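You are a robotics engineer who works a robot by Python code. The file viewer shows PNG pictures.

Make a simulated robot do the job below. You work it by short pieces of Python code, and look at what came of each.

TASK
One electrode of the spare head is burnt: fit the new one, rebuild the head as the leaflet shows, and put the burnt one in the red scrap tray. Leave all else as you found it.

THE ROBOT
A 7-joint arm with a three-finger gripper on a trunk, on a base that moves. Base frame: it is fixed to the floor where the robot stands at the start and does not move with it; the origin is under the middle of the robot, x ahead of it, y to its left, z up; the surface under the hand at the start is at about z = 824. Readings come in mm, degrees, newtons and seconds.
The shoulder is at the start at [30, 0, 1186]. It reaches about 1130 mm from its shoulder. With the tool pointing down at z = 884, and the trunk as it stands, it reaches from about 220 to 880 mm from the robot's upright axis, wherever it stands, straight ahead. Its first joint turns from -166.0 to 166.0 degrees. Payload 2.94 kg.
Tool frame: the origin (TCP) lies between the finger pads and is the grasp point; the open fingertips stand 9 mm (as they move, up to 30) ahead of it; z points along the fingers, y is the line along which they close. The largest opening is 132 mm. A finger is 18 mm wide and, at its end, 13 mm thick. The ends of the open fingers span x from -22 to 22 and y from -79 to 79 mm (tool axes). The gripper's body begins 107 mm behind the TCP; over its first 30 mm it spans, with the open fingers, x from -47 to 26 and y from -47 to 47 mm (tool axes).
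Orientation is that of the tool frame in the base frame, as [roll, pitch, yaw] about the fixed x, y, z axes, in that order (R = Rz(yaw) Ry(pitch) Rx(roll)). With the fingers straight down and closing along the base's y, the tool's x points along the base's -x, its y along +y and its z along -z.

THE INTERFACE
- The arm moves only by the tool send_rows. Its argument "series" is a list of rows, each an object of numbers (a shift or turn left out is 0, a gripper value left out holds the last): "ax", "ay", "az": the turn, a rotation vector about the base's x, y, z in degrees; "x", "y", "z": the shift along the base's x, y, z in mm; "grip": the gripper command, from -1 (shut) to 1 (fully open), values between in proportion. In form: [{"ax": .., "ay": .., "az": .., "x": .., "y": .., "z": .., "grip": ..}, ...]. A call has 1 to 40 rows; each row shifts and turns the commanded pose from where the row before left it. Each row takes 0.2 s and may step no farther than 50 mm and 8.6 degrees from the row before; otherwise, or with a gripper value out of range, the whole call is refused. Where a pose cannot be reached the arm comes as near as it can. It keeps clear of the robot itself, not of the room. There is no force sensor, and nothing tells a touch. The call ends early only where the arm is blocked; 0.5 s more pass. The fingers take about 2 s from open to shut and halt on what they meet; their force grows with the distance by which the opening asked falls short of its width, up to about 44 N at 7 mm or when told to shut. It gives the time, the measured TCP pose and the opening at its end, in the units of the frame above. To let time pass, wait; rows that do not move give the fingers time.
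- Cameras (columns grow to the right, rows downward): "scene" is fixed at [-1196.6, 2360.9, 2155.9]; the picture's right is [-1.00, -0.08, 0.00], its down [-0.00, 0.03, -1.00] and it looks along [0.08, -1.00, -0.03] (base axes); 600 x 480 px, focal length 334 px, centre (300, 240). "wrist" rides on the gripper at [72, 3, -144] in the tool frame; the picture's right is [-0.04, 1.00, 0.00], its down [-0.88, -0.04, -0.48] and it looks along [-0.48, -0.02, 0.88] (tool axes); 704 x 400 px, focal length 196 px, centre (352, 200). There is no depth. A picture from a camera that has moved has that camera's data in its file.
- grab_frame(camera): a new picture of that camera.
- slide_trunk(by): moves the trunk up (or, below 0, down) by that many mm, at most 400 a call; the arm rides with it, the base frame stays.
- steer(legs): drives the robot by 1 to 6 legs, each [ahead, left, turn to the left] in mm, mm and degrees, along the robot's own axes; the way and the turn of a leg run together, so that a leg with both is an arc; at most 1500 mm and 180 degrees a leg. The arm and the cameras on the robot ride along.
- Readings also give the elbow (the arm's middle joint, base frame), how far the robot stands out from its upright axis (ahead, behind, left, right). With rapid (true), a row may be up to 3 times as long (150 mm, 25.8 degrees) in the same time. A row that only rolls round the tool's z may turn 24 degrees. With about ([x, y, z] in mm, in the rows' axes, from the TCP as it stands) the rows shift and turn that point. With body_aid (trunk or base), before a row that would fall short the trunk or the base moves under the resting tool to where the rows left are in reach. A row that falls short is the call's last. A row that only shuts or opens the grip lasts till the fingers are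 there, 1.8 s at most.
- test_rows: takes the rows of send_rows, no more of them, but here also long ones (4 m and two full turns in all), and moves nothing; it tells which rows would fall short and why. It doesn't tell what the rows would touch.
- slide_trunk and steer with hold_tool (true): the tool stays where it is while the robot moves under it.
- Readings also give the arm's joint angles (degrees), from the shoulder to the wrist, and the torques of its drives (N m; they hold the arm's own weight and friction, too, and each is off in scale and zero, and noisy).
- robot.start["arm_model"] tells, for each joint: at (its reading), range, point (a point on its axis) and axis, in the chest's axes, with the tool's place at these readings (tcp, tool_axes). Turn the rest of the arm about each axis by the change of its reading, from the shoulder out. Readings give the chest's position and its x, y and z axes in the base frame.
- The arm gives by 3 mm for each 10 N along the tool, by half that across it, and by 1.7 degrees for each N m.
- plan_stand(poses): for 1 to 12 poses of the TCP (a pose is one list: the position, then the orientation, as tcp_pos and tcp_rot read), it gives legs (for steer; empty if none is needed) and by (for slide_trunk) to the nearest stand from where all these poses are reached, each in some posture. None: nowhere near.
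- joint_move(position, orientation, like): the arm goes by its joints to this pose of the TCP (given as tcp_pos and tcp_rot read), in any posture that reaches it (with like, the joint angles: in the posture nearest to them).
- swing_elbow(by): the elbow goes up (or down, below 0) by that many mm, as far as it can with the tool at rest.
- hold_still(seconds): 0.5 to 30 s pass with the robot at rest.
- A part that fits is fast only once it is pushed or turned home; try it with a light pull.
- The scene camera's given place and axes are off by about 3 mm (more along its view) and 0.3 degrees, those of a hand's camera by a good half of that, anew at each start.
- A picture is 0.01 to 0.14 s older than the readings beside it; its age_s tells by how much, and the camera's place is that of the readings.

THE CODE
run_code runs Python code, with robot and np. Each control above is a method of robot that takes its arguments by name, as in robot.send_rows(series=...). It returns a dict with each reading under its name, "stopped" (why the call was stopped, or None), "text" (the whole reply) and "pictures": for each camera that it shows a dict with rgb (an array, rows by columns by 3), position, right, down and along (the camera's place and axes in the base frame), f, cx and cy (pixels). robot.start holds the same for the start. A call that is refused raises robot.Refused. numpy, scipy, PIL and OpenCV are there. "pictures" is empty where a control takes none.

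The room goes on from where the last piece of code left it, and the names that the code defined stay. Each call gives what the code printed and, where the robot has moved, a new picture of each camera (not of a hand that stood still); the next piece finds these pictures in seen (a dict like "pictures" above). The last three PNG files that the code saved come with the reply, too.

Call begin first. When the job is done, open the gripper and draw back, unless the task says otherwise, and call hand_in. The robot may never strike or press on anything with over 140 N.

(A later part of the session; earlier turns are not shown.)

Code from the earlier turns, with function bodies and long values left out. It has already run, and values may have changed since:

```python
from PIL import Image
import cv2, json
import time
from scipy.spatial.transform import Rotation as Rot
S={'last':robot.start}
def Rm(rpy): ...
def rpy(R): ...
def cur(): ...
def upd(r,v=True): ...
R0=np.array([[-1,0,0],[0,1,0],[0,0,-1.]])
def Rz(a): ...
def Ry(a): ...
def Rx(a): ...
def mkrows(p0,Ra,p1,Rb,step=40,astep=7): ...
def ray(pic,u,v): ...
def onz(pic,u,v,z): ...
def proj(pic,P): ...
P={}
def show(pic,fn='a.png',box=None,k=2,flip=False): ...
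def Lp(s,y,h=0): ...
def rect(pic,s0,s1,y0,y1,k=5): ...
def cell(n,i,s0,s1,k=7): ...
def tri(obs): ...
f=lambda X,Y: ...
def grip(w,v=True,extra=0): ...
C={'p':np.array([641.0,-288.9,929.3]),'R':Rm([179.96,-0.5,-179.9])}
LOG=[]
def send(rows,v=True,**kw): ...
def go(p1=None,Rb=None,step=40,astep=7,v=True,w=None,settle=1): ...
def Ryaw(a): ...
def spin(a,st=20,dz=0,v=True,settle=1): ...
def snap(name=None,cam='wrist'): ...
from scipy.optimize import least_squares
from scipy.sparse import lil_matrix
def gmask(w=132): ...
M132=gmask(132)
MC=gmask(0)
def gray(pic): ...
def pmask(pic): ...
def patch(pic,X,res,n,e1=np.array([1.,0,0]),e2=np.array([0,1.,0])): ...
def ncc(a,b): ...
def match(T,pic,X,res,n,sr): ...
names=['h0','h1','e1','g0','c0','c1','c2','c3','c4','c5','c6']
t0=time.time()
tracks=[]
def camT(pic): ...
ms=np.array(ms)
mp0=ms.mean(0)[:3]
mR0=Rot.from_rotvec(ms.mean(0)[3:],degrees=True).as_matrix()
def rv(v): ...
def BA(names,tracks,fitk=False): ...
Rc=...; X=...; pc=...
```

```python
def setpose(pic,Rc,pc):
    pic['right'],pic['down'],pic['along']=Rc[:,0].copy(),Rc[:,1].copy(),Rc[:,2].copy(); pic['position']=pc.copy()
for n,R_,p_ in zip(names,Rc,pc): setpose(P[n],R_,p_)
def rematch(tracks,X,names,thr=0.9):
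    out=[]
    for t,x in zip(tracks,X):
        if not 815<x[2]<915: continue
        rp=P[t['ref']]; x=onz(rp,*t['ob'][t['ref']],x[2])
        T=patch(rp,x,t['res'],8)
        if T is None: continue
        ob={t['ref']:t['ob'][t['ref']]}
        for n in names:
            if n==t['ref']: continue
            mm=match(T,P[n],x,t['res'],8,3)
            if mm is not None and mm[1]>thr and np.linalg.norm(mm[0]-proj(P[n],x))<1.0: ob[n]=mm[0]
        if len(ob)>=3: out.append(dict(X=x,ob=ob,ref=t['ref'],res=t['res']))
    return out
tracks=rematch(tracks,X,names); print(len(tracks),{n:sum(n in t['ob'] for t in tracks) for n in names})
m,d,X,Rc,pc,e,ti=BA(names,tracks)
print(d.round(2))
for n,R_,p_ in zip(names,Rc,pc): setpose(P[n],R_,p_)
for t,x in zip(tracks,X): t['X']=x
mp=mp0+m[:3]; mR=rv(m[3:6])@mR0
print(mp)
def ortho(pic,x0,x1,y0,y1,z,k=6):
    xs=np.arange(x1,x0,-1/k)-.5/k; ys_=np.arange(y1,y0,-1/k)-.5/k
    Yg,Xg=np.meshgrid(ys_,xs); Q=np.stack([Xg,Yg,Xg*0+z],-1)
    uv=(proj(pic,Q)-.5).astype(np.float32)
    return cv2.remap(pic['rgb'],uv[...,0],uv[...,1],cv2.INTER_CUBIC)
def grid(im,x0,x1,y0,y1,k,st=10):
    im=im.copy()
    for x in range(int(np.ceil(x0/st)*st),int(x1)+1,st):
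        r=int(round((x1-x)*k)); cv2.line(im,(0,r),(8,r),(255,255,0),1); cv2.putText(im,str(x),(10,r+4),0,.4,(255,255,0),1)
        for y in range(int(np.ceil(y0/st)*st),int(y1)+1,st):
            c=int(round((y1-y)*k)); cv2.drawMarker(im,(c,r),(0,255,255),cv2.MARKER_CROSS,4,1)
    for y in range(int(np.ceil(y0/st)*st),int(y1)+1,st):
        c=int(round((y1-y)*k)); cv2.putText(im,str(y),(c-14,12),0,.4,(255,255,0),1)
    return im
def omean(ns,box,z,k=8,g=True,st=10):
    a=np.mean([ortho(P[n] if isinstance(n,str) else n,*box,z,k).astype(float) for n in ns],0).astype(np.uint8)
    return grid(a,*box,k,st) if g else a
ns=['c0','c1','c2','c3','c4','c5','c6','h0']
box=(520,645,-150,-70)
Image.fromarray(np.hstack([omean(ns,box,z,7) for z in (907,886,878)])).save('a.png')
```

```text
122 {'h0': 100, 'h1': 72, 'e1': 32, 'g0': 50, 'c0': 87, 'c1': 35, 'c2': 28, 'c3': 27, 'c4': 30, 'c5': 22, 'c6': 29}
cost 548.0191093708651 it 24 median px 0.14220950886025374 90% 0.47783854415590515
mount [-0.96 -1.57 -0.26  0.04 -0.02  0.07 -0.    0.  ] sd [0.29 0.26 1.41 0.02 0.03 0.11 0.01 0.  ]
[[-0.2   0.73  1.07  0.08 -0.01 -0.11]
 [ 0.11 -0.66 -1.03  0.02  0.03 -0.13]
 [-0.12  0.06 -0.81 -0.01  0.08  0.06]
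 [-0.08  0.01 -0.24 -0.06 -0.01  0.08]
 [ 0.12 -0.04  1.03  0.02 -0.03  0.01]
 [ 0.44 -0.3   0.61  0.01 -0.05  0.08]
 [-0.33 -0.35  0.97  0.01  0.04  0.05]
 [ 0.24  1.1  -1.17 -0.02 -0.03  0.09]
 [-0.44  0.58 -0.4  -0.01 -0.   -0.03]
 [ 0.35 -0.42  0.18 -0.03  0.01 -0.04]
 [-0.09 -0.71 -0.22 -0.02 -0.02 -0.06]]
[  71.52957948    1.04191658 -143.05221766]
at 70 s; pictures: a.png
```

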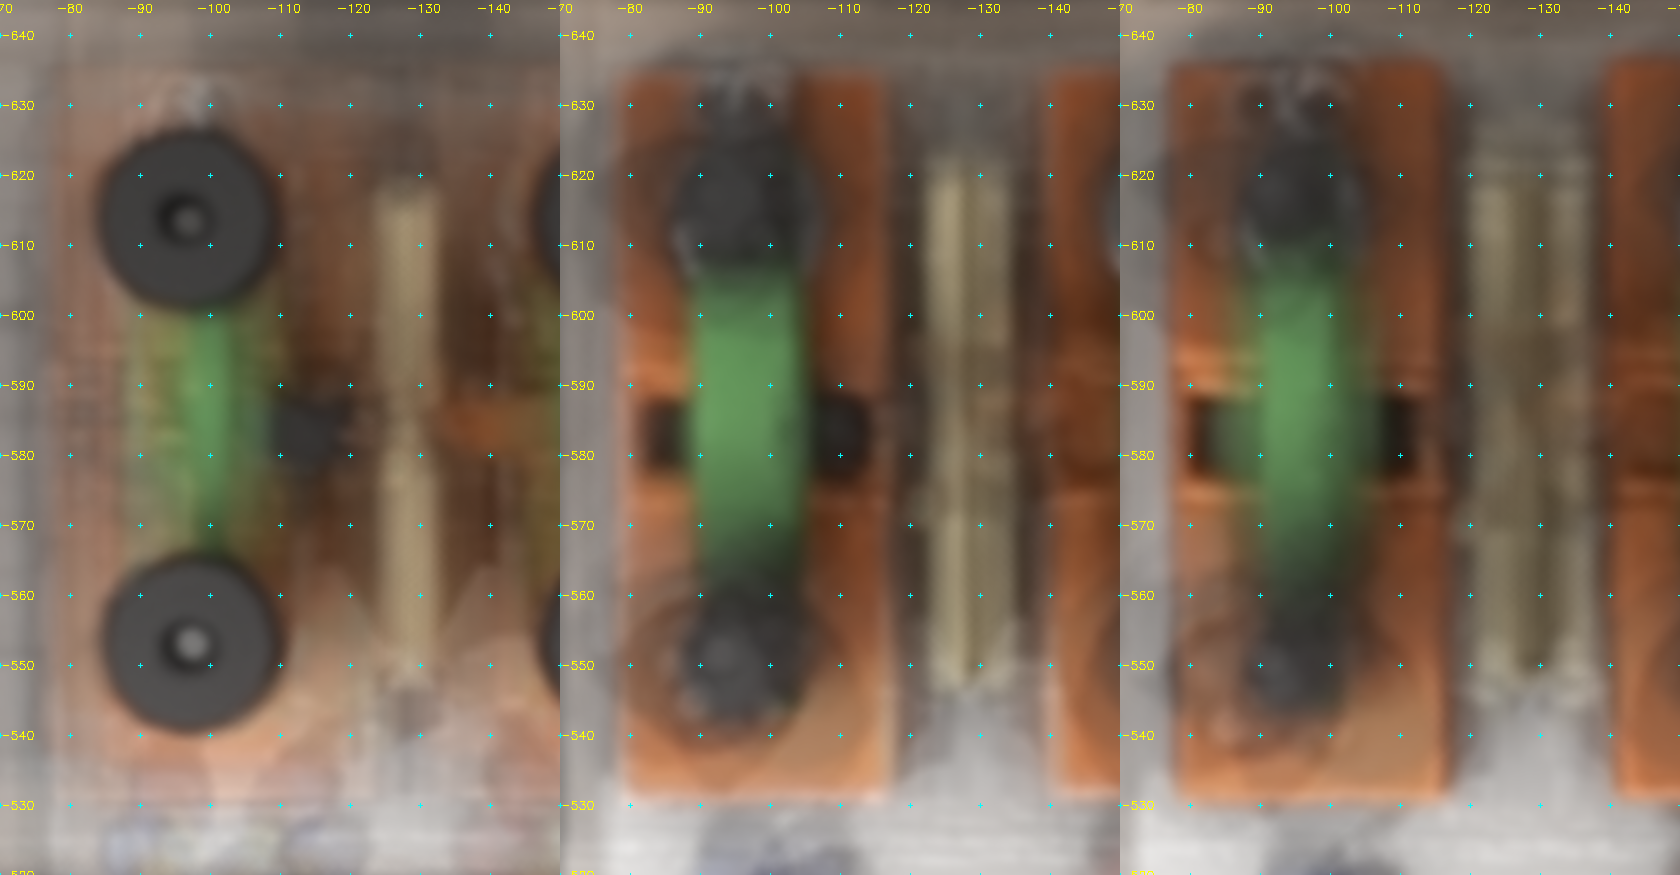

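```python
def localize(pic,v=True,thr=0.85,excl=None):
    # start from the mean of reading and command, with the calibrated mount
    Rt=Rm(pic['rot']); pt=pic['tcp'].astype(float)
    setpose(pic,Rt@mR,pt+Rt@mp)
    x=np.zeros(6)
    def pose(x):
        R_=rv(x[3:])@Rt; return R_,pt+x[:3]
    for sr in (5,2):
        Xs=[];U=[]
        for t in tracks:
            if t.get('off'): continue
            Xp=t['X']
            if (Xp-pic['position'])@pic['along']<40: continue
            uv=proj(pic,Xp)
            if not(5<uv[0]<699 and 5<uv[1]<395): continue
            dn=(pic['position']-Xp); dn/=np.linalg.norm(dn)
            def sc(n):
                a=P[n]['position']-Xp; return a@dn/np.linalg.norm(a)
            n=max(t['ob'],key=sc)
            Xr=onz(P[n],*t['ob'][n],Xp[2])
            T=patch(P[n],Xr,t['res'],8)
            if T is None: continue
            mm=match(T,pic,Xp,t['res'],8,sr)
            if mm is not None and mm[1]>thr: Xs.append(Xp);U.append(mm[0])
        Xs=np.array(Xs);U=np.array(U)
        if len(Xs)<5: print('few',len(Xs)); break
        def fun(x):
            R_,p_=pose(x); Y=(Xs-(p_+R_@mp))@(R_@mR)
            r=(Y[:,:2]/Y[:,2:]*196.4+[352,200]-U)/0.25
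            nr=np.linalg.norm(r,axis=1,keepdims=True)+1e-9
            return np.r_[(r*np.sqrt(np.log1p((nr/1.5)**2))*1.5/nr).ravel(),x/[.7,.7,.7,.05,.05,.07]]
        s_=least_squares(fun,x); x=s_.x
        R_,p_=pose(x); setpose(pic,R_@mR,p_+R_@mp)
    R_,p_=pose(x); pic['Tp']=p_;pic['TR']=R_
    if v and len(Xs)>=5:
        e=np.linalg.norm(proj(pic,Xs)-U,axis=1)
        print('loc n',len(Xs),'med',np.median(e).round(2),'tcp',p_.round(2),'-C',(p_-pic.get('Cp',pt)).round(2),'tilt z',np.degrees(R_[:2,2]).round(2),'yaw',round(np.degrees(np.arctan2(-R_[0,1],R_[1,1])),2))
    return p_,R_
for n in ['e0','h2']: localize(P[n])
def vplane(pic,axis,val,a0,a1,z0,z1,k=10,g=True):
    aa=np.linspace(a0,a1,int(abs(a1-a0)*k),endpoint=False)+np.sign(a1-a0)*.5/k; zz=np.arange(z1,z0,-1/k)-.5/k
    A,Z=np.meshgrid(aa,zz); Q=np.stack([A*0+val,A,Z] if axis=='x' else [A,A*0+val,Z],-1)
    uv=(proj(pic,Q)-.5).astype(np.float32); im=cv2.remap(pic['rgb'],uv[...,0],uv[...,1],cv2.INTER_CUBIC)
    if g:
        for z in range(int(np.ceil(z0/10)*10),int(z1)+1,10):
            r=int(round((z1-z)*k)); cv2.putText(im,str(z),(2,r+4),0,.4,(255,255,0),1)
            for a in range(int(np.ceil(min(a0,a1)/10)*10),int(max(a0,a1))+1,10):
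                c=int(round(abs(a-a0)*k)); cv2.drawMarker(im,(c,r),(0,255,255),cv2.MARKER_CROSS,4,1); cv2.putText(im,str(a),(c-14,12),0,.4,(255,255,0),1)
    return im
f0_=lambda X,Y:(460-X/5,220-Y/5); f1_=lambda X,Y:(500-X/5,200-Y/5)
for nm,a,b in [('p1',(786,862),(362,588)),('p2',(770,627),(549,575)),('p3',(760,455),(737,562)),('p4',(752,322),(923,551)),('tip',(433,208),(856,128)),('end',(614,352),(838,378)),('matc',(820,291),(1031,656))]:
    print(nm,tri([('e0',*f0_(*a)),('e1',*f1_(*b))]))
Image.fromarray(vplane(P['h2'],'y',-97,645,520,865,930,10)).save('a.png')
Image.fromarray(vplane(P['h1'],'x',583,-70,-185,865,930,10)).save('b.png')
```

```text
loc n 35 med 0.23 tcp [ 562.11 -305.22  929.78] -C [ 0.61 -0.52 -0.12] tilt z [  4.2  -23.78] yaw -80.03
loc n 16 med 0.27 tcp [ 583.93 -122.25  958.8 ] -C [ 0.33  0.15 -0.5 ] tilt z [  5.63 -32.28] yaw -80.15
p1 (array([ 512.2, -240.8,  832.3]), [[-0.2, -0.1], [-0.1, 0.2]])
p2 (array([ 512.8, -278.5,  832.3]), [[-0.2, -0.0], [-0.0, 0.2]])
p3 (array([ 513.2, -316.7,  832. ]), [[0.1, 0.0], [0.0, -0.1]])
p4 (array([ 513.6, -354.9,  832.7]), [[0.0, 0.0], [0.0, -0.0]])
tip (array([ 591. , -344.8,  873.2]), [[-0.3, -0.1], [-0.0, 0.4]])
end (array([ 547.7, -340.5,  833.4]), [[-0.1, -0.0], [-0.0, 0.2]])
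matc (array([ 493.8, -375.6,  824.3]), [[0.2, 0.0], [-0.0, -0.3]])
at 70 s; pictures: a.png, b.png
```

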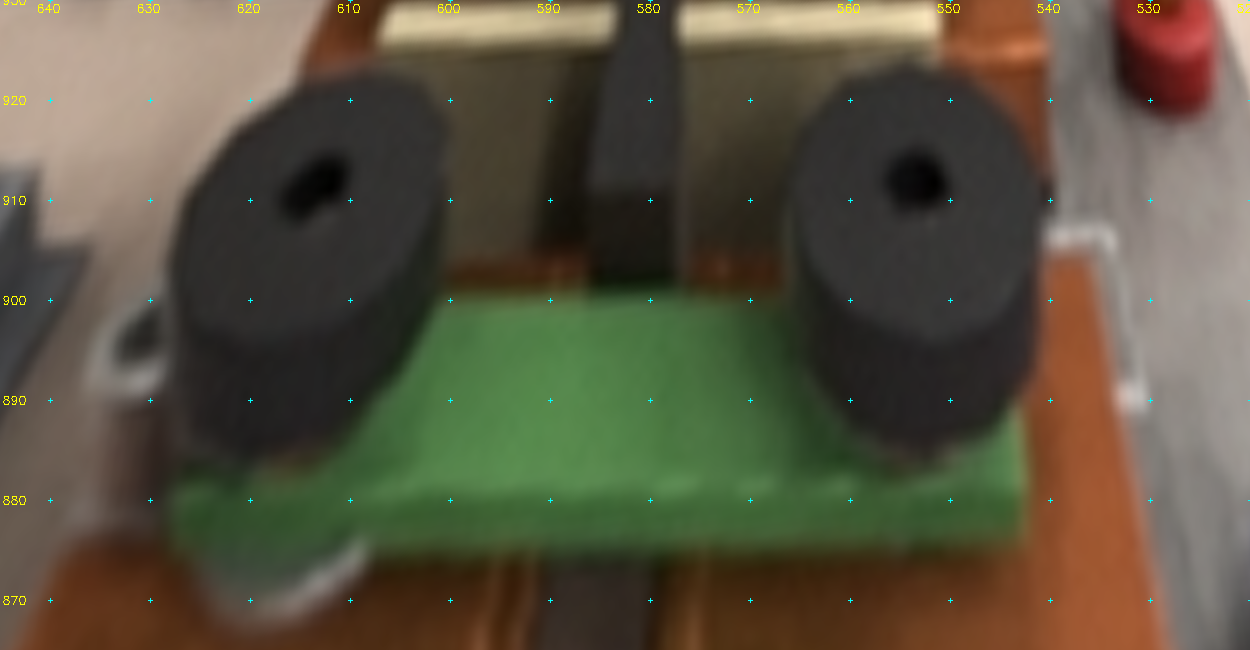

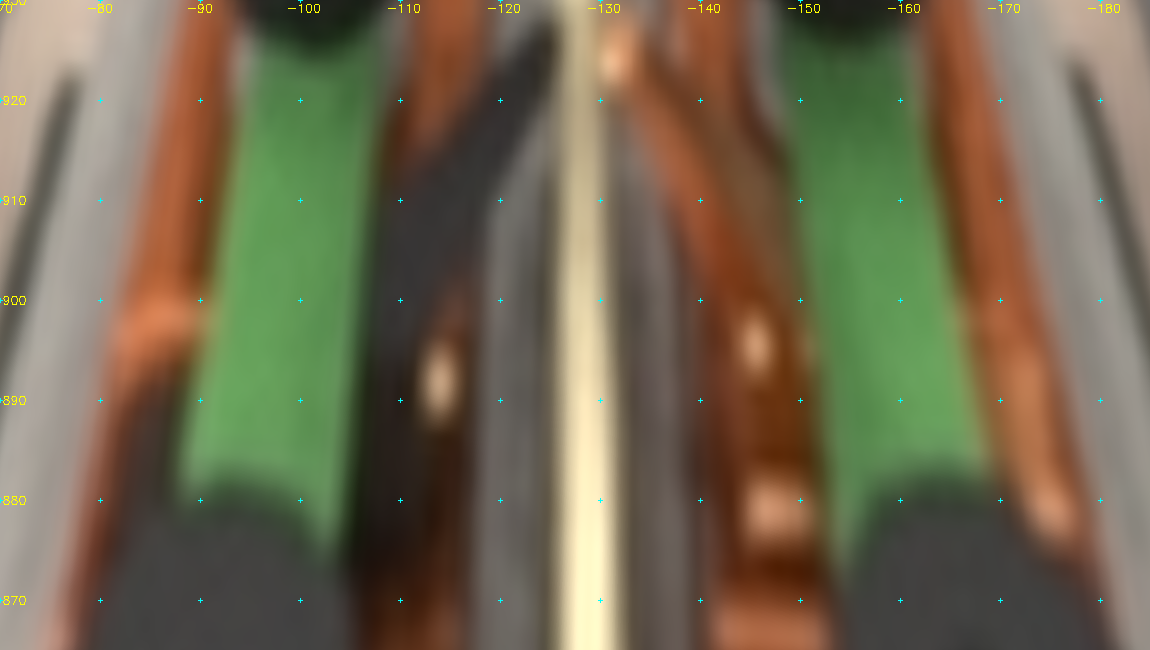

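```python
f2_=lambda X,Y:(450-X/6,220-Y/6)
for nm,a,b,c in [('LF',(318,398),(430,190),(343,540)),('LN',(297,757),(416,446),(786,574)),('RF',(630,382),(712,173),(449,283)),('RN',(655,738),(759,428),(777,299)),('tip',(487,552),(597,255),(590,322)),('blue',(316,1035),(422,775),(1087,755)),('blkL',(225,887),(326,648),(950,872)),('plateN',(484,778),(592,497),(809,484)),('plateF',(480,372),(573,197),(382,455))]:
    print(nm,tri([('h0',*f(*a)),('h1',*f(*b)),('h2',*f2_(*c))]))
go([583,-250,1000],Ryaw(0))
Rs=Rz(-84)@Ry(-45)@R0
print(robot.test_rows(series=mkrows(C['p'],C['R'],[565,-345,935],Rs))['text'])
go([565,-320,990],Rs)
go([565,-365,925],Rs,settle=2)
localize(snap('e2'))
Image.fromarray(np.hstack([vplane(P[n],'y',-340.3,610,535,815,885,10) for n in ('e2','e0')])).save('a.png')
```

```text
LF (array([613.4, -97. , 910.9]), [[0.0, 0.1], [-0.1, 0.2], [-0.4, -0.2]])
LN (array([553.3, -97.6, 911.4]), [[-0.1, -0.1], [0.1, -0.0], [0.1, 0.0]])
RF (array([ 613.7, -158.8,  911.5]), [[-0.0, 0.1], [0.1, -0.0], [-0.0, 0.0]])
RN (array([ 553.7, -159.8,  911.2]), [[-0.2, 0.1], [0.1, 0.2], [-0.2, -0.1]])
tip (array([ 583.5, -131.8,  924.7]), [[-0.3, 0.0], [0.3, 0.0], [-0.1, 0.0]])
blue (array([510. , -97.9, 881.6]), [[-0.3, 0.9], [0.3, -0.1], [-0.7, 0.1]])
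blkL (array([531.3, -79.3, 881.4]), [[-0.1, 0.0], [0.1, 0.1], [-0.2, -0.1]])
plateN (array([ 548.3, -128.9,  898.1]), [[-0.1, 0.5], [0.2, -0.3], [-0.2, 0.3]])
plateF (array([ 619.2, -128. ,  898. ]), [[-0.1, -0.1], [0.1, -0.3], [0.4, 0.4]])
t 71.8 C [ 583. -250. 1000.] err [-1.5 -1.2 -0.2] [-0.1 -0.2  0.1] w 131.8 j7 -24.8
every row is in reach
t 75.1 C [ 565. -320.  990.] err [-0.8 -0.4 -0.9] [-0.39 -0.11 -0.43] w 131.8 j7 124.8
t 76.5 C [ 565. -365.  925.] err [-0.2  0.5 -1.1] [-0.41  0.1  -0.34] w 131.8 j7 129.0
loc n 26 med 0.38 tcp [ 563.9  -365.86  923.59] -C [-1.1  -0.86 -1.41] tilt z [  3.89 -40.59] yaw -84.34
at 77 s; pictures: scene, wrist, a.png
```

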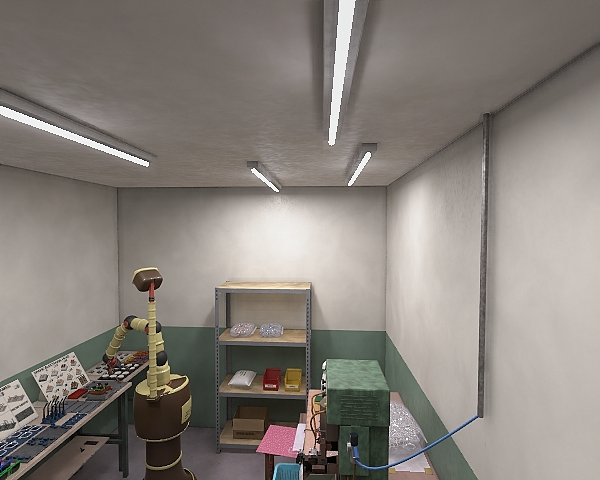

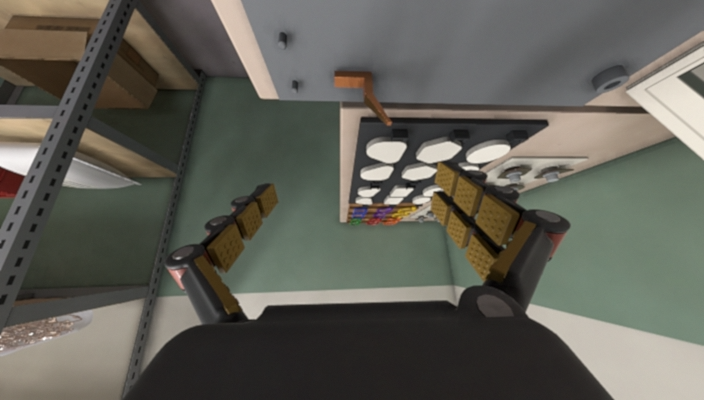

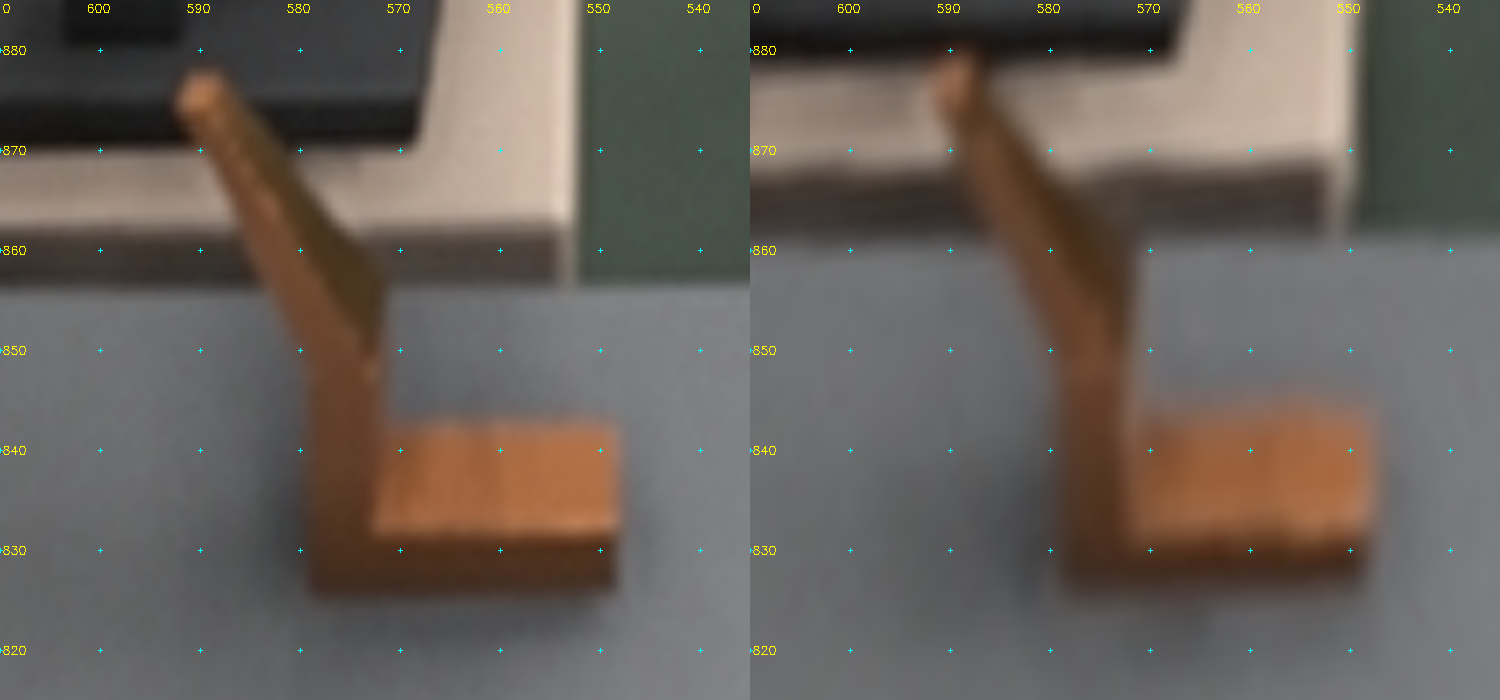

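```python
go([565,-330,990],Rs)
# correct the small constant tilt between my record of the command and the readings
E=[ (Rm(P[n]['rot']),P[n]['CR']) for n in P if 'CR' in P[n]]
et=np.array([Rot.from_matrix(b.T@a).as_rotvec(degrees=True) for a,b in E]); print(et.round(2),et.mean(0))
C['R']=C['R']@rv([et.mean(0)[0],et.mean(0)[1],0])
go([650,-290,950],R0,w=25)
go([650,-290,864],R0,step=25,settle=2)
for z in np.arange(860,847,-1.5):
    r=go([650,-290,z],v=False,settle=2); p_,R_=localize(snap('t'),v=False)
    print(z,'read',round(r['tcp_pos'][2]-z,1),'cam',(p_-C['p']).round(2),r['joint torques'][1:4],r['grip_width'])
    if p_[2]-z>2.2 and r['tcp_pos'][2]-z>1.5: break
Image.fromarray(cv2.resize(P['t']['rgb'][110:310,252:472],None,fx=4,fy=4,interpolation=cv2.INTER_CUBIC)).save('a.png')
go([650,-290,900])
```

```text
t 77.7 C [ 565. -330.  990.] err [-1.2  0.  -1.3] [-0.41  0.1  -0.34] w 131.8 j7 123.8
[[ 0.2   0.    0.  ]
 [-0.   -0.2  -0.2 ]
 [ 0.2  -0.4  -0.2 ]
 [ 0.2  -0.4  -0.1 ]
 [ 0.3  -0.3   0.5 ]
 [ 0.5  -0.1   0.2 ]
 [ 0.5  -0.1   0.2 ]
 [ 0.34 -0.4   0.14]] [ 0.2802712  -0.23715215  0.06808454]
t 81.1 C [ 650. -290.  950.] err [-1.1  2.  -0.3] [ 0.1 -0.  -0.3] w 24.8 j7 -25.0
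t 82.5 C [ 650. -290.  864.] err [ 1.9  0.7 -0.2] [ 0.1 -0.1 -0.4] w 24.8 j7 -25.0
860.0 read -0.8 cam [ 1.24  0.55 -1.01] [-30.38, -35.26, -9.59] 24.8
858.5 read -2.0 cam [ 0.49 -0.17 -0.78] [-29.51, -36.05, -9.85] 24.8
857.0 read -0.4 cam [ 0.32  0.04 -0.59] [-29.57, -35.84, -9.81] 24.8
855.5 read 0.6 cam [ 0.72  0.2  -0.58] [-30.16, -35.7, -9.83] 24.8
854.0 read -0.3 cam [ 0.59  0.31 -0.91] [-29.77, -35.12, -9.63] 24.8
852.5 read 1.1 cam [0.69 0.44 0.47] [-27.82, -33.76, -9.5] 24.8
851.0 read 2.6 cam [0.72 0.49 1.99] [-26.84, -32.98, -9.34] 24.8
849.5 read 4.1 cam [0.71 0.55 3.48] [-25.32, -31.12, -9.18] 24.8
t 89.9 C [ 650. -290.  900.] err [ 0.8  2.8 -0.7] [ 0.1 -0.1 -0.4] w 24.8 j7 -24.9
at 90 s; pictures: scene, wrist, a.png
```

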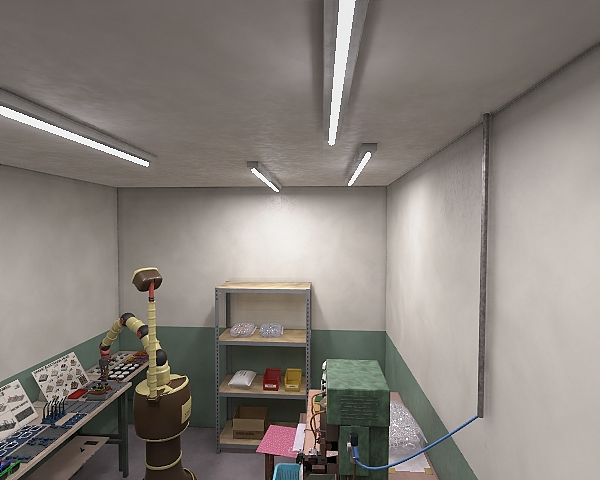

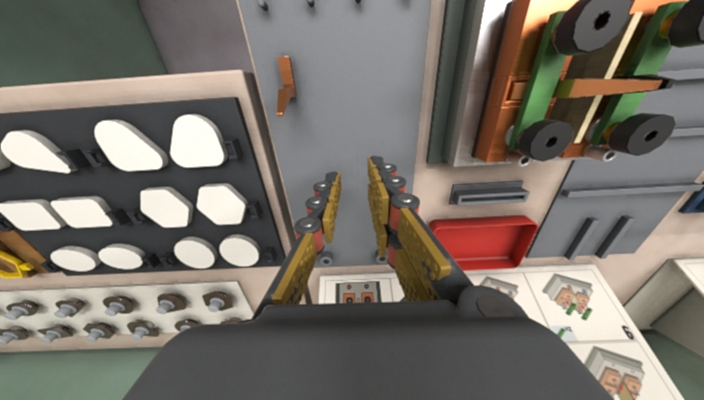

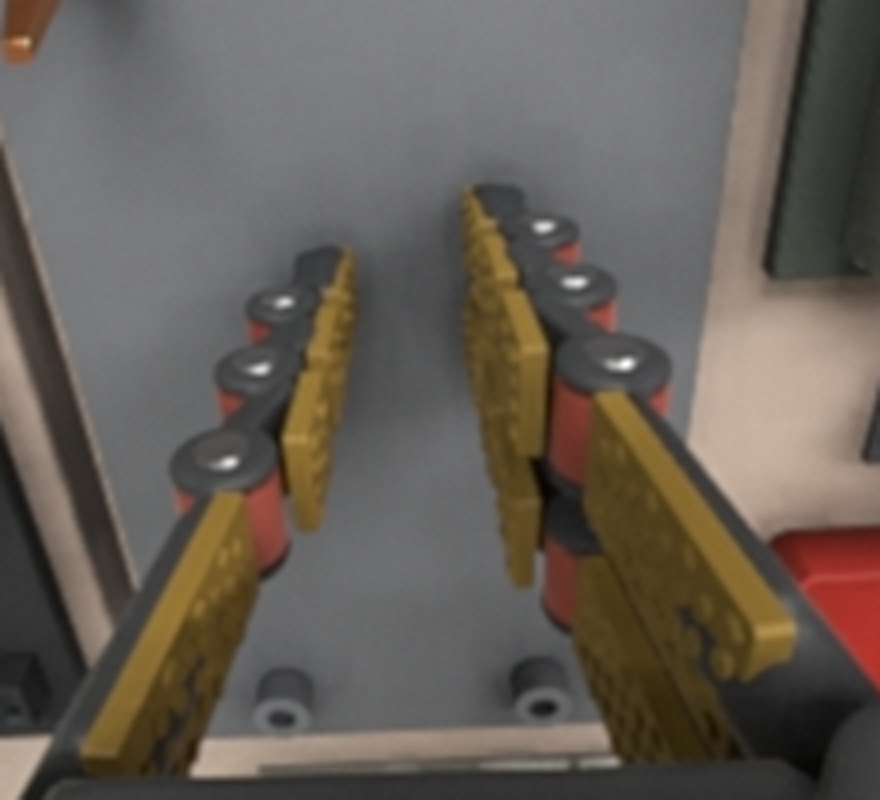

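```python
def tipz(w): return 28.2-(69-np.sqrt(69**2-(w/2-18)**2))
def toolpt(u,v,z):
    d=mR@np.array([(u-352)/196.4,(v-200)/196.4,1]); return mp+d*(z-mp[2])/d[2]
print(toolpt(367.75,156.75,28),toolpt(341,172.5,28))
for t in tracks:
    x=t['X']
    if (530<x[0]<635 and -128<x[1]<-78 and x[2]>882.5) or (535<x[0]<600 and -360<x[1]<-330): t['off']=True
print(sum(bool(t.get('off')) for t in tracks))
def loc(name='t',v=True): return localize(snap(name),v)
def servo(p,R=None,tol=0.25,n=3,v=True,zok=True):
    p=np.array(p,float)
    for i in range(n+1):
        p_,R_=loc(v=False); e=p-p_
        if not zok: e[2]=0
        er=np.zeros(3) if R is None else Rot.from_matrix(R@R_.T).as_rotvec(degrees=True)
        if i==n or (abs(e).max()<tol and abs(er).max()<0.25): break
        if abs(er).max()<0.25: er*=0
        send([dict(x=e[0],y=e[1],z=e[2],ax=er[0],ay=er[1],az=er[2]),dict(x=0),dict(x=0)],False)
    if v: print('servo',i,'at',p_.round(2),'err',(-e).round(2),'rot',(-er).round(2),'C',C['p'].round(2))
    return p_,R_
def zoom(fn='a.png',pic=None,box=(282,120,432,250),k=7,flip=True): show(pic or P['t'],fn,box,k,flip)
LN=np.array([553.2,-97.3]);LF=np.array([613.6,-96.8])
go([640,-280,985]); go([*LN,985],Ryaw(-45),w=36)
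go([*LN,950],step=20,settle=2); servo([*LN,950],Ryaw(-45)); loc('k0'); zoom()
```

```text
[21.82764245 12.69078454 28.        ] [  8.16858588 -12.0036924   28.        ]
4
t 91.3 C [ 640. -280.  985.] err [0.8 0.3 0.6] [ 0.1 -0.1 -0.4] w 24.8 j7 -24.5
t 93.6 C [553.2 -97.3 985. ] err [ 0.2  3.1 -1.7] [-0.14 -0.14  0.1 ] w 36.0 j7 34.7
t 94.8 C [553.2 -97.3 950. ] err [ 1.   1.1 -1.1] [-0.21 -0.07  0.1 ] w 36.0 j7 34.6
servo 3 at [552.95 -97.04 949.16] err [-0.25  0.26 -0.84] rot [-0.13 -0.15  0.21] C [554.3  -98.21 950.44]
loc n 27 med 0.36 tcp [552.94 -97.03 949.16] -C [-1.36  1.18 -1.28] tilt z [ 0.15 -0.13] yaw -44.79
at 97 s; pictures: scene, wrist, a.png
```

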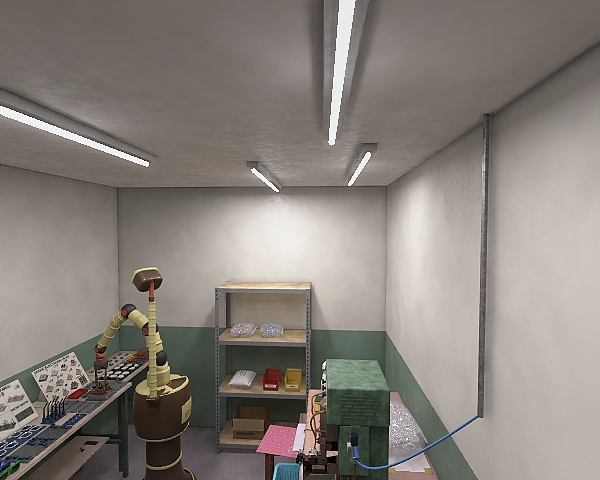

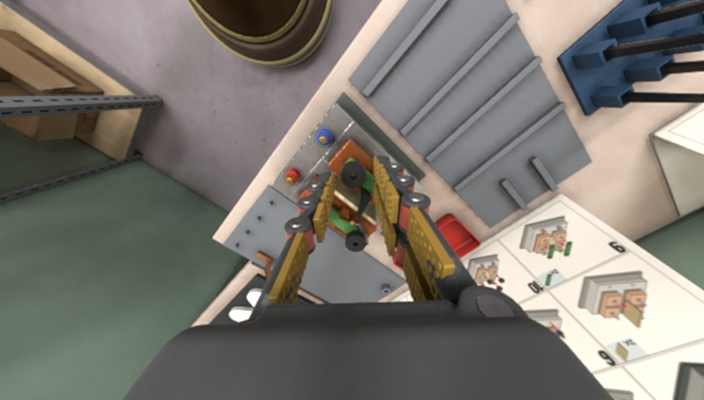

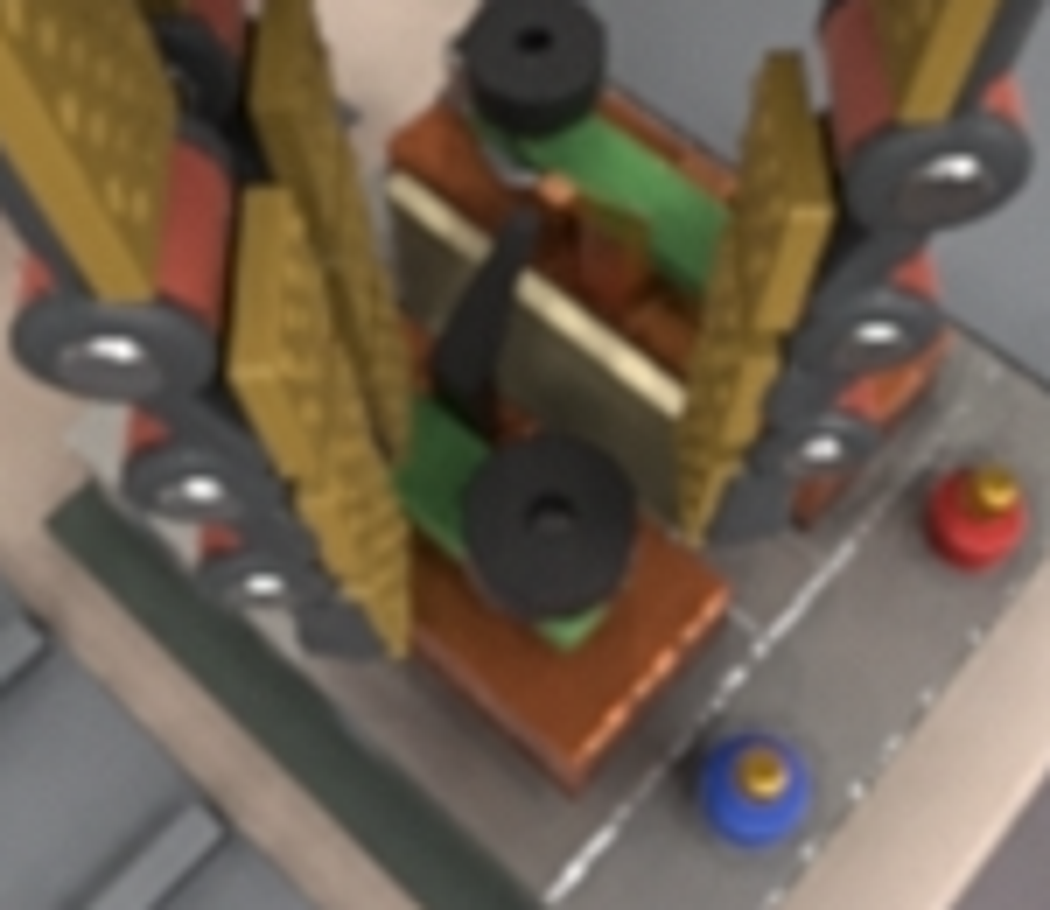

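```python
def electrode_pts(xc=583.3,y_out=-113.5,zb=878,sgn=-1):
    pts=[]
    for z in np.arange(0,48.1,1):
        if z<=22: c=y_out-sgn*3.5; hw=5;ht=3.5
        else: s_=(z-22)/26; c=y_out-sgn*3.5+sgn*14.5*s_; hw=5-3.3*s_; ht=3.5-1.7*s_
        for a in np.linspace(-1,1,5):
            for b in np.linspace(-1,1,4): pts.append((xc+a*hw,c+b*ht,zb+z))
    return np.array(pts)
def cyl(c,r,z0,z1): return np.array([(c[0]+r*np.cos(a),c[1]+r*np.sin(a),z) for a in np.linspace(0,6.283,36) for z in np.linspace(z0,z1,5)])
OB={'el':electrode_pts(),'er':electrode_pts(583.5,-143,878,1),'plate':np.array([(x,y,z) for x in np.linspace(548,619,36) for y in (-126.5,-130.5) for z in (898,890,882)]),
    'RN':cyl((553.6,-159.6),13,898,911),'RF':cyl((613.8,-158.9),13,898,911),'lug':cyl((632.5,-96.5),4.5,881,898)}
def fclear(p,R,w,obs=None):
    tz=tipz(w); out={}
    boxes=[(-22,22,w/2,w/2+13.5,tz-15,tz),(-9,9,-w/2-13.5,-w/2,tz-15,tz),(-24,24,w/2,w/2+21,tz-60,tz-15),(-11,11,-w/2-21,-w/2,tz-60,tz-15)]
    for k,pts in (obs or OB).items():
        q=(pts-p)@R; dm=1e9
        for b in boxes:
            lo=np.array(b[0::2]);hi=np.array(b[1::2]); dd=np.maximum(lo-q,q-hi)
            ds=np.where((dd<0).all(1),dd.max(1),np.linalg.norm(np.maximum(dd,0),axis=1)); dm=min(dm,ds.min())
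        out[k]=round(dm,1)
    return out
for nm,K in (('LN',LN),('LF',LF)):
    for a in range(-180,181,10):
        print(nm,a,[min(fclear(np.array([*K,930]),Ryaw(a),w,{k:OB[k] for k in ('el','er','RN','RF')}).values()) for w in (25,34)],end=' | ')
    print()
```

```text
LN -180 [np.float64(3.3), np.float64(3.2)] | LN -170 [np.float64(-1.3), np.float64(-1.3)] | LN -160 [np.float64(-3.1), np.float64(-5.7)] | LN -150 [np.float64(-2.5), np.float64(-5.2)] | LN -140 [np.float64(-1.0), np.float64(-4.0)] | LN -130 [np.float64(0.1), np.float64(-2.9)] | LN -120 [np.float64(0.0), np.float64(-3.2)] | LN -110 [np.float64(-0.8), np.float64(-4.2)] | LN -100 [np.float64(-2.5), np.float64(-5.7)] | LN -90 [np.float64(-2.3), np.float64(-4.5)] | LN -80 [np.float64(-3.0), np.float64(-4.2)] | LN -70 [np.float64(-2.0), np.float64(-2.2)] | LN -60 [np.float64(0.0), np.float64(0.3)] | LN -50 [np.float64(2.0), np.float64(3.8)] | LN -40 [np.float64(5.1), np.float64(8.3)] | LN -30 [np.float64(9.3), np.float64(13.0)] | LN -20 [np.float64(13.6), np.float64(11.7)] | LN -10 [np.float64(16.0), np.float64(11.8)] | LN 0 [np.float64(16.1), np.float64(12.7)] | LN 10 [np.float64(11.6), np.float64(10.2)] | LN 20 [np.float64(6.1), np.float64(5.3)] | LN 30 [np.float64(1.1), np.float64(-0.4)] | LN 40 [np.float64(-0.3), np.float64(-3.2)] | LN 50 [np.float64(0.1), np.float64(-2.9)] | LN 60 [np.float64(0.0), np.float64(-3.2)] | LN 70 [np.float64(-0.8), np.float64(-2.2)] | LN 80 [np.float64(0.8), np.float64(-1.9)] | LN 90 [np.float64(1.3), np.float64(1.2)] | LN 100 [np.float64(4.9), np.float64(4.8)] | LN 110 [np.float64(8.5), np.float64(8.4)] | LN 120 [np.float64(11.7), np.float64(11.7)] | LN 130 [np.float64(13.2), np.float64(12.5)] | LN 140 [np.float64(10.5), np.float64(8.3)] | LN 150 [np.float64(10.5), np.float64(7.4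)] | LN 160 [np.float64(8.9), np.float64(9.4)] | LN 170 [np.float64(5.8), np.float64(6.5)] | LN 180 [np.float64(3.3), np.float64(3.2)] | 
LF -180 [np.float64(3.5), np.float64(3.2)] | LF -170 [np.float64(6.1), np.float64(6.7)] | LF -160 [np.float64(9.1), np.float64(9.4)] | LF -150 [np.float64(10.4), np.float64(7.3)] | LF -140 [np.float64(10.2), np.float64(8.0)] | LF -130 [np.float64(12.9), np.float64(12.1)] | LF -120 [np.float64(12.2), np.float64(12.2)] | LF -110 [np.float64(9.0), np.float64(9.0)] | LF -100 [np.float64(5.3), np.float64(5.3)] | LF -90 [np.float64(1.7), np.float64(1.5)] | LF -80 [np.float64(1.1), np.float64(-1.5)] | LF -70 [np.float64(-0.4), np.float64(-2.1)] | LF -60 [np.float64(0.4), np.float64(-2.8)] | LF -50 [np.float64(0.6), np.float64(-2.4)] | LF -40 [np.float64(0.0), np.float64(-3.1)] | LF -30 [np.float64(1.2), np.float64(-0.3)] | LF -20 [np.float64(6.1), np.float64(5.3)] | LF -10 [np.float64(11.7), np.float64(10.1)] | LF 0 [np.float64(16.3), np.float64(12.5)] | LF 10 [np.float64(15.9), np.float64(11.7)] | LF 20 [np.float64(14.1), np.float64(11.4)] | LF 30 [np.float64(9.7), np.float64(13.5)] | LF 40 [np.float64(5.5), np.float64(8.8)] | LF 50 [np.float64(2.5), np.float64(4.2)] | LF 60 [np.float64(0.3), np.float64(0.4)] | LF 70 [np.float64(-1.7), np.float64(-1.7)] | LF 80 [np.float64(-2.8), np.float64(-4.2)] | LF 90 [np.float64(-2.0), np.float64(-4.3)] | LF 100 [np.float64(-2.2), np.float64(-5.2)] | LF 110 [np.float64(-0.4), np.float64(-3.9)] | LF 120 [np.float64(0.4), np.float64(-2.8)] | LF 130 [np.float64(0.6), np.float64(-2.4)] | LF 140 [np.float64(-0.6), np.float64(-3.5)] | LF 150 [np.float64(-2.0), np.float64(-5.2)] | LF 160 [np.float64(-3.0), np.float64(-5.7)] | LF 170 [np.float64(-1.2), np.float64(-1.2)] | LF 180 [np.float64(3.5), np.float64(3.2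)] |
at 97 s; pictures: none, as the robot has not moved
```

```python
def rel(dx=0,dy=0,dz=0,step=10,v=False,settle=2): return go(C['p']+[dx,dy,dz],step=step,v=v,settle=settle)
def grip(w,v=True,extra=1):
    g=float(np.clip(w/66-1,-1,1))
    r=send([dict(grip=g)]+[dict(x=0)]*extra,False)
    if v: print('grip',w,'->',r['grip_width'],'t',r['time'])
    return r
def tq(): return S['last']['joint torques']
rel(dz=-19.5,step=7); servo([*LN,930],Ryaw(-45)); print(tq())
grip(15,extra=2); loc('k1'); print(tq()); zoom('a.png',P['k1'])
rel(dz=2.5); loc(); print(tq())
rel(dz=-2.5); loc(); print(tq())
```

```text
servo 3 at [553.84 -97.02 929.89] err [ 0.64  0.28 -0.11] rot [-0.1  -0.18  0.2 ] C [554.31 -98.27 931.05]
[-2.08, -22.36, -31.41, -8.35, -0.03, -0.17, 0.2]
grip 15 -> 24.2 t 101.7
loc n 24 med 0.41 tcp [552.02 -97.9  930.03] -C [-2.29  0.36 -1.02] tilt z [-0.16 -0.18] yaw -44.75
[-4.08, -22.94, -32.62, -9.58, 0.51, -0.7, 0.25]
loc n 25 med 0.28 tcp [551.91 -98.05 930.06] -C [-2.4   0.22 -3.5 ] tilt z [-0.1  -0.12] yaw -44.76
[-2.72, -25.2, -36.23, -11.29, 0.15, -0.45, 0.13]
loc n 25 med 0.28 tcp [552.01 -98.13 930.2 ] -C [-2.29  0.14 -0.85] tilt z [-0.17 -0.06] yaw -44.76
[-2.71, -23.63, -35.27, -11.26, 0.23, -0.81, 0.13]
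at 103 s; pictures: scene, wrist, a.png
```

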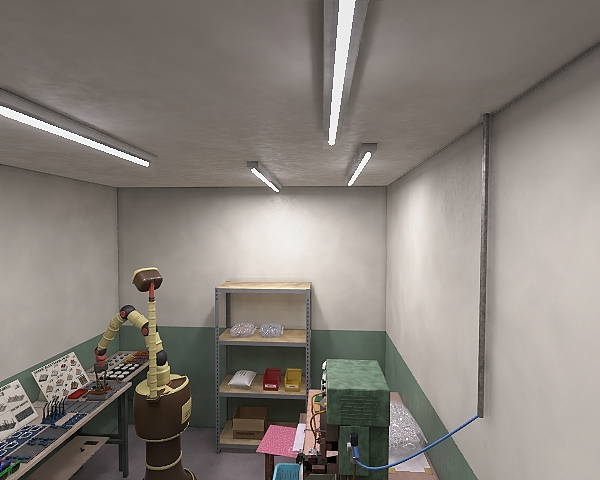

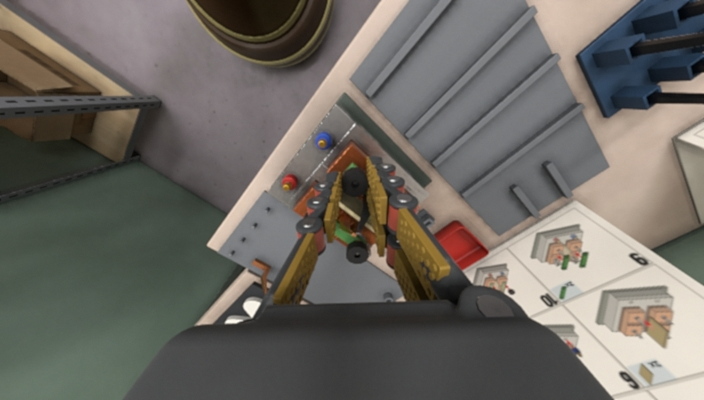

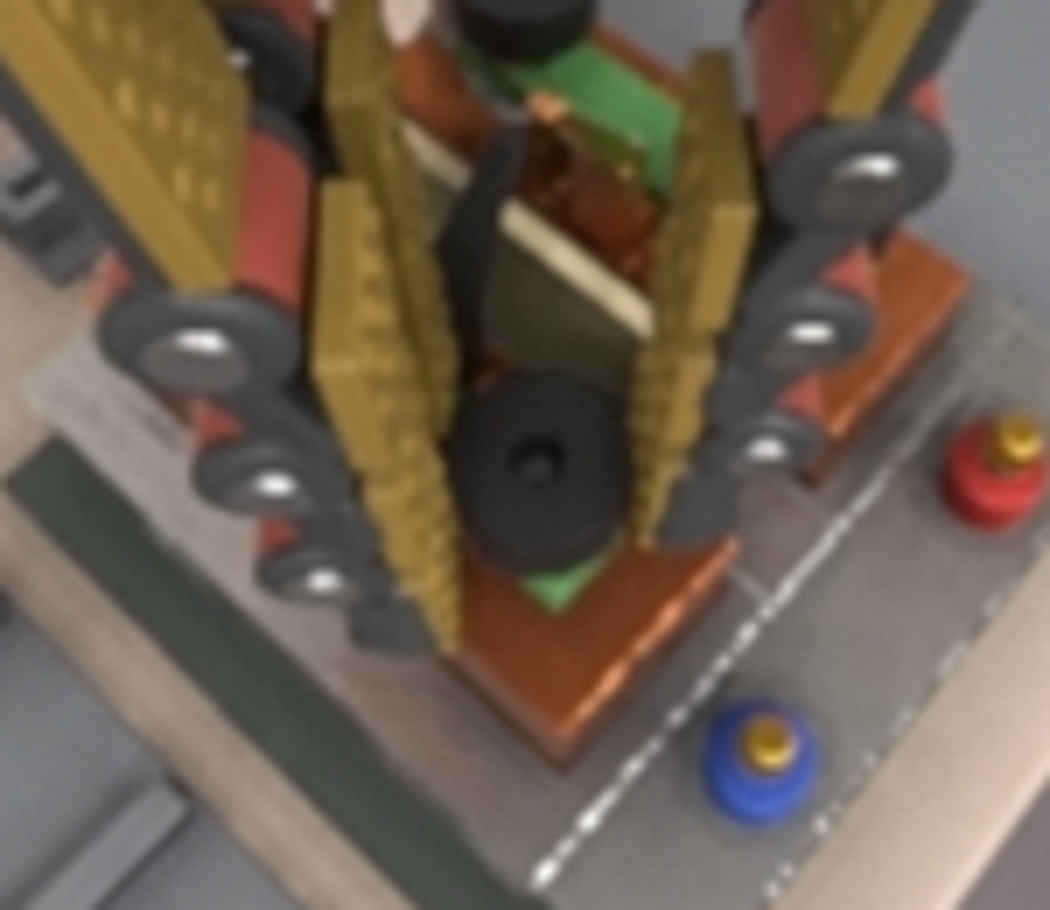

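```python
KO=np.array([-0.2,1.1,0])   # knob centre in the tool frame when gripped
bias=np.array([-0.9,1.2,-1.1])
def kpose(K,z,a): return np.array([K[0],K[1],z])-Ryaw(a)@KO-bias
def yawC(): R_=C['R']; return np.degrees(np.arctan2(-R_[0,1],R_[1,1]))
def turn(K,z,a1,st=12,v=False,settle=1,w=None):
    a0=yawC(); n=max(1,int(np.ceil(abs(a1-a0)/8.0))); rows=[]; pp=C['p'].copy(); z0=C['p'][2]+bias[2]
    for i in range(1,n+1):
        q=kpose(K,z0+(z-z0)*i/n,a0+(a1-a0)*i/n); d=q-pp; pp=q
        rows.append(dict(x=d[0],y=d[1],z=d[2],az=(a1-a0)/n))
    if w is not None: rows[0]['grip']=w/66-1
    return send(rows+[dict(x=0)]*settle,v)
turn(LN,930,-45)
for a in (-40,-33,-20,0,20):
    turn(LN,930,a,settle=2); loc(); print('   ',tq(),S['last']['grip_width'])
zoom()
```

```text
loc n 28 med 0.39 tcp [551.87 -98.19 930.05] -C [-1.37  1.02 -1.05] tilt z [-0.17 -0.08] yaw -40.45
    [-1.75, -23.52, -33.58, -9.5, -0.06, -0.44, 0.04] 24.2
loc n 33 med 0.38 tcp [552.01 -97.97 929.98] -C [-1.32  1.34 -1.12] tilt z [-0.2  -0.14] yaw -33.21
    [-0.53, -23.27, -33.35, -9.67, -0.44, -0.3, 0.13] 24.2
loc n 53 med 0.3 tcp [552.21 -98.18 930.18] -C [-1.32  1.28 -0.92] tilt z [-0.16 -0.03] yaw -20.2
    [-0.65, -23.34, -34.83, -11.02, -0.3, -0.72, 0.09] 24.2
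loc n 65 med 0.2 tcp [552.54 -98.28 930.3 ] -C [-1.36  1.32 -0.8 ] tilt z [-0.08  0.  ] yaw -0.38
    [-1.0, -23.98, -33.89, -10.45, -0.51, -0.99, 0.23] 24.2
loc n 34 med 0.28 tcp [553.09 -98.49 930.37] -C [-1.2   1.11 -0.73] tilt z [-0.3  -0.07] yaw 19.8
    [-2.34, -23.7, -34.51, -10.86, -0.07, -0.84, 0.12] 24.2
at 108 s; pictures: scene, wrist, a.png
```

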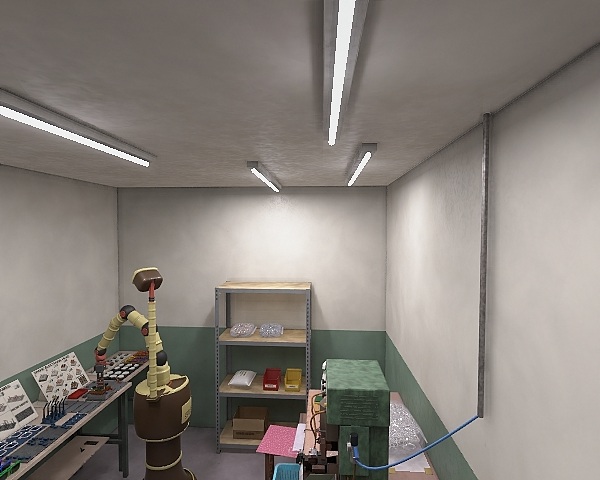

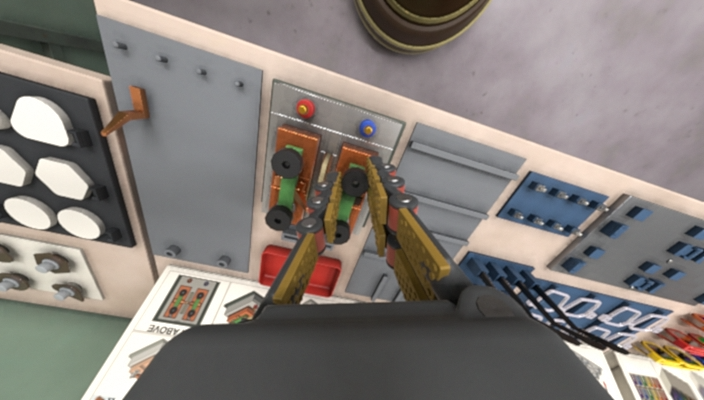

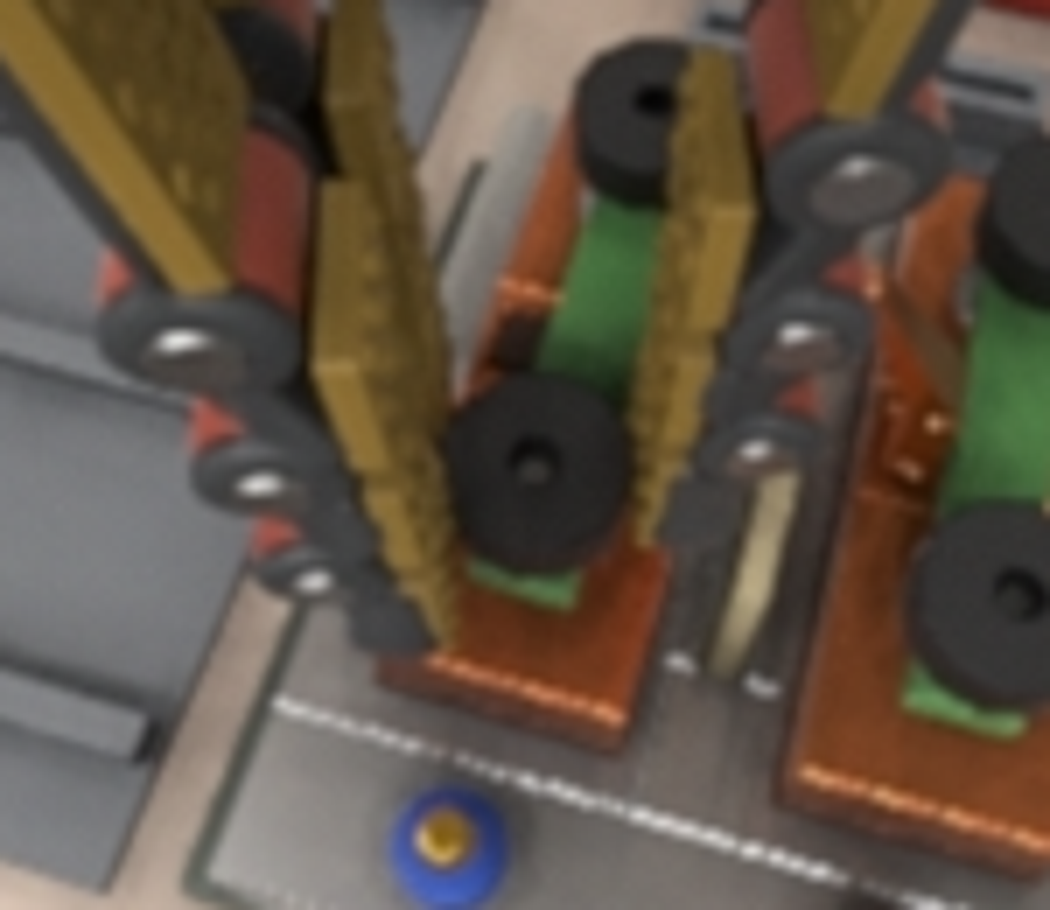

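```python
def pulltest(d=2.5):
    p0,_=loc(v=False); rel(dz=d); p1,_=loc(v=False); return p0,p1
def unstroke(K,z,a0,a1):
    grip(33,False); turn(K,z,a0,settle=1); r=grip(15,False,extra=1); pa,_=loc(v=False)
    turn(K,z,a1,settle=2); t_=tq()
    p0,p1=pulltest()
    print('stroke: z',pa[2].round(2),'->',p0[2].round(2),'pull',(p1-p0).round(2),'xy',p0[:2].round(2),'w',r['grip_width'],S['last']['grip_width'],'tq7',t_[6],'t',S['last']['time'])
    return p1[2]-p0[2]
bias=np.array([-1.25,1.2,-1.0])
p0,p1=pulltest(); print(p1-p0); 
nst={'LN':1}
if p1[2]-p0[2]<1.2:
    rel(dz=-2.5)
    for i in range(5):
        d_=unstroke(LN,930.2,-45,21); nst['LN']+=1
        if d_>1.2: print('free'); break
        rel(dz=-2.5)
zoom()
```

```text
[-0.11261423 -0.05691261  0.01029611]
stroke: z 930.68 -> 930.94 pull [0.15 0.08 0.1 ] xy [553.25 -97.31] w 24.3 24.3 tq7 0.17 t 117.1
stroke: z 929.79 -> 930.16 pull [ 0.03 -0.05 -0.02] xy [553.61 -98.15] w 24.4 24.4 tq7 0.27 t 125.9
stroke: z 929.84 -> 930.27 pull [0.12 0.01 0.01] xy [553.63 -97.06] w 24.1 23.9 tq7 0.21 t 134.6
stroke: z 930.72 -> 931.2 pull [ 0.04 -0.17 -0.01] xy [553.92 -97.65] w 24.3 24.3 tq7 0.29 t 143.2
stroke: z 930.0 -> 930.63 pull [-0.01  0.12  0.01] xy [553.23 -97.29] w 24.5 24.0 tq7 0.24 t 152.0
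at 153 s; pictures: scene, wrist, a.png
```

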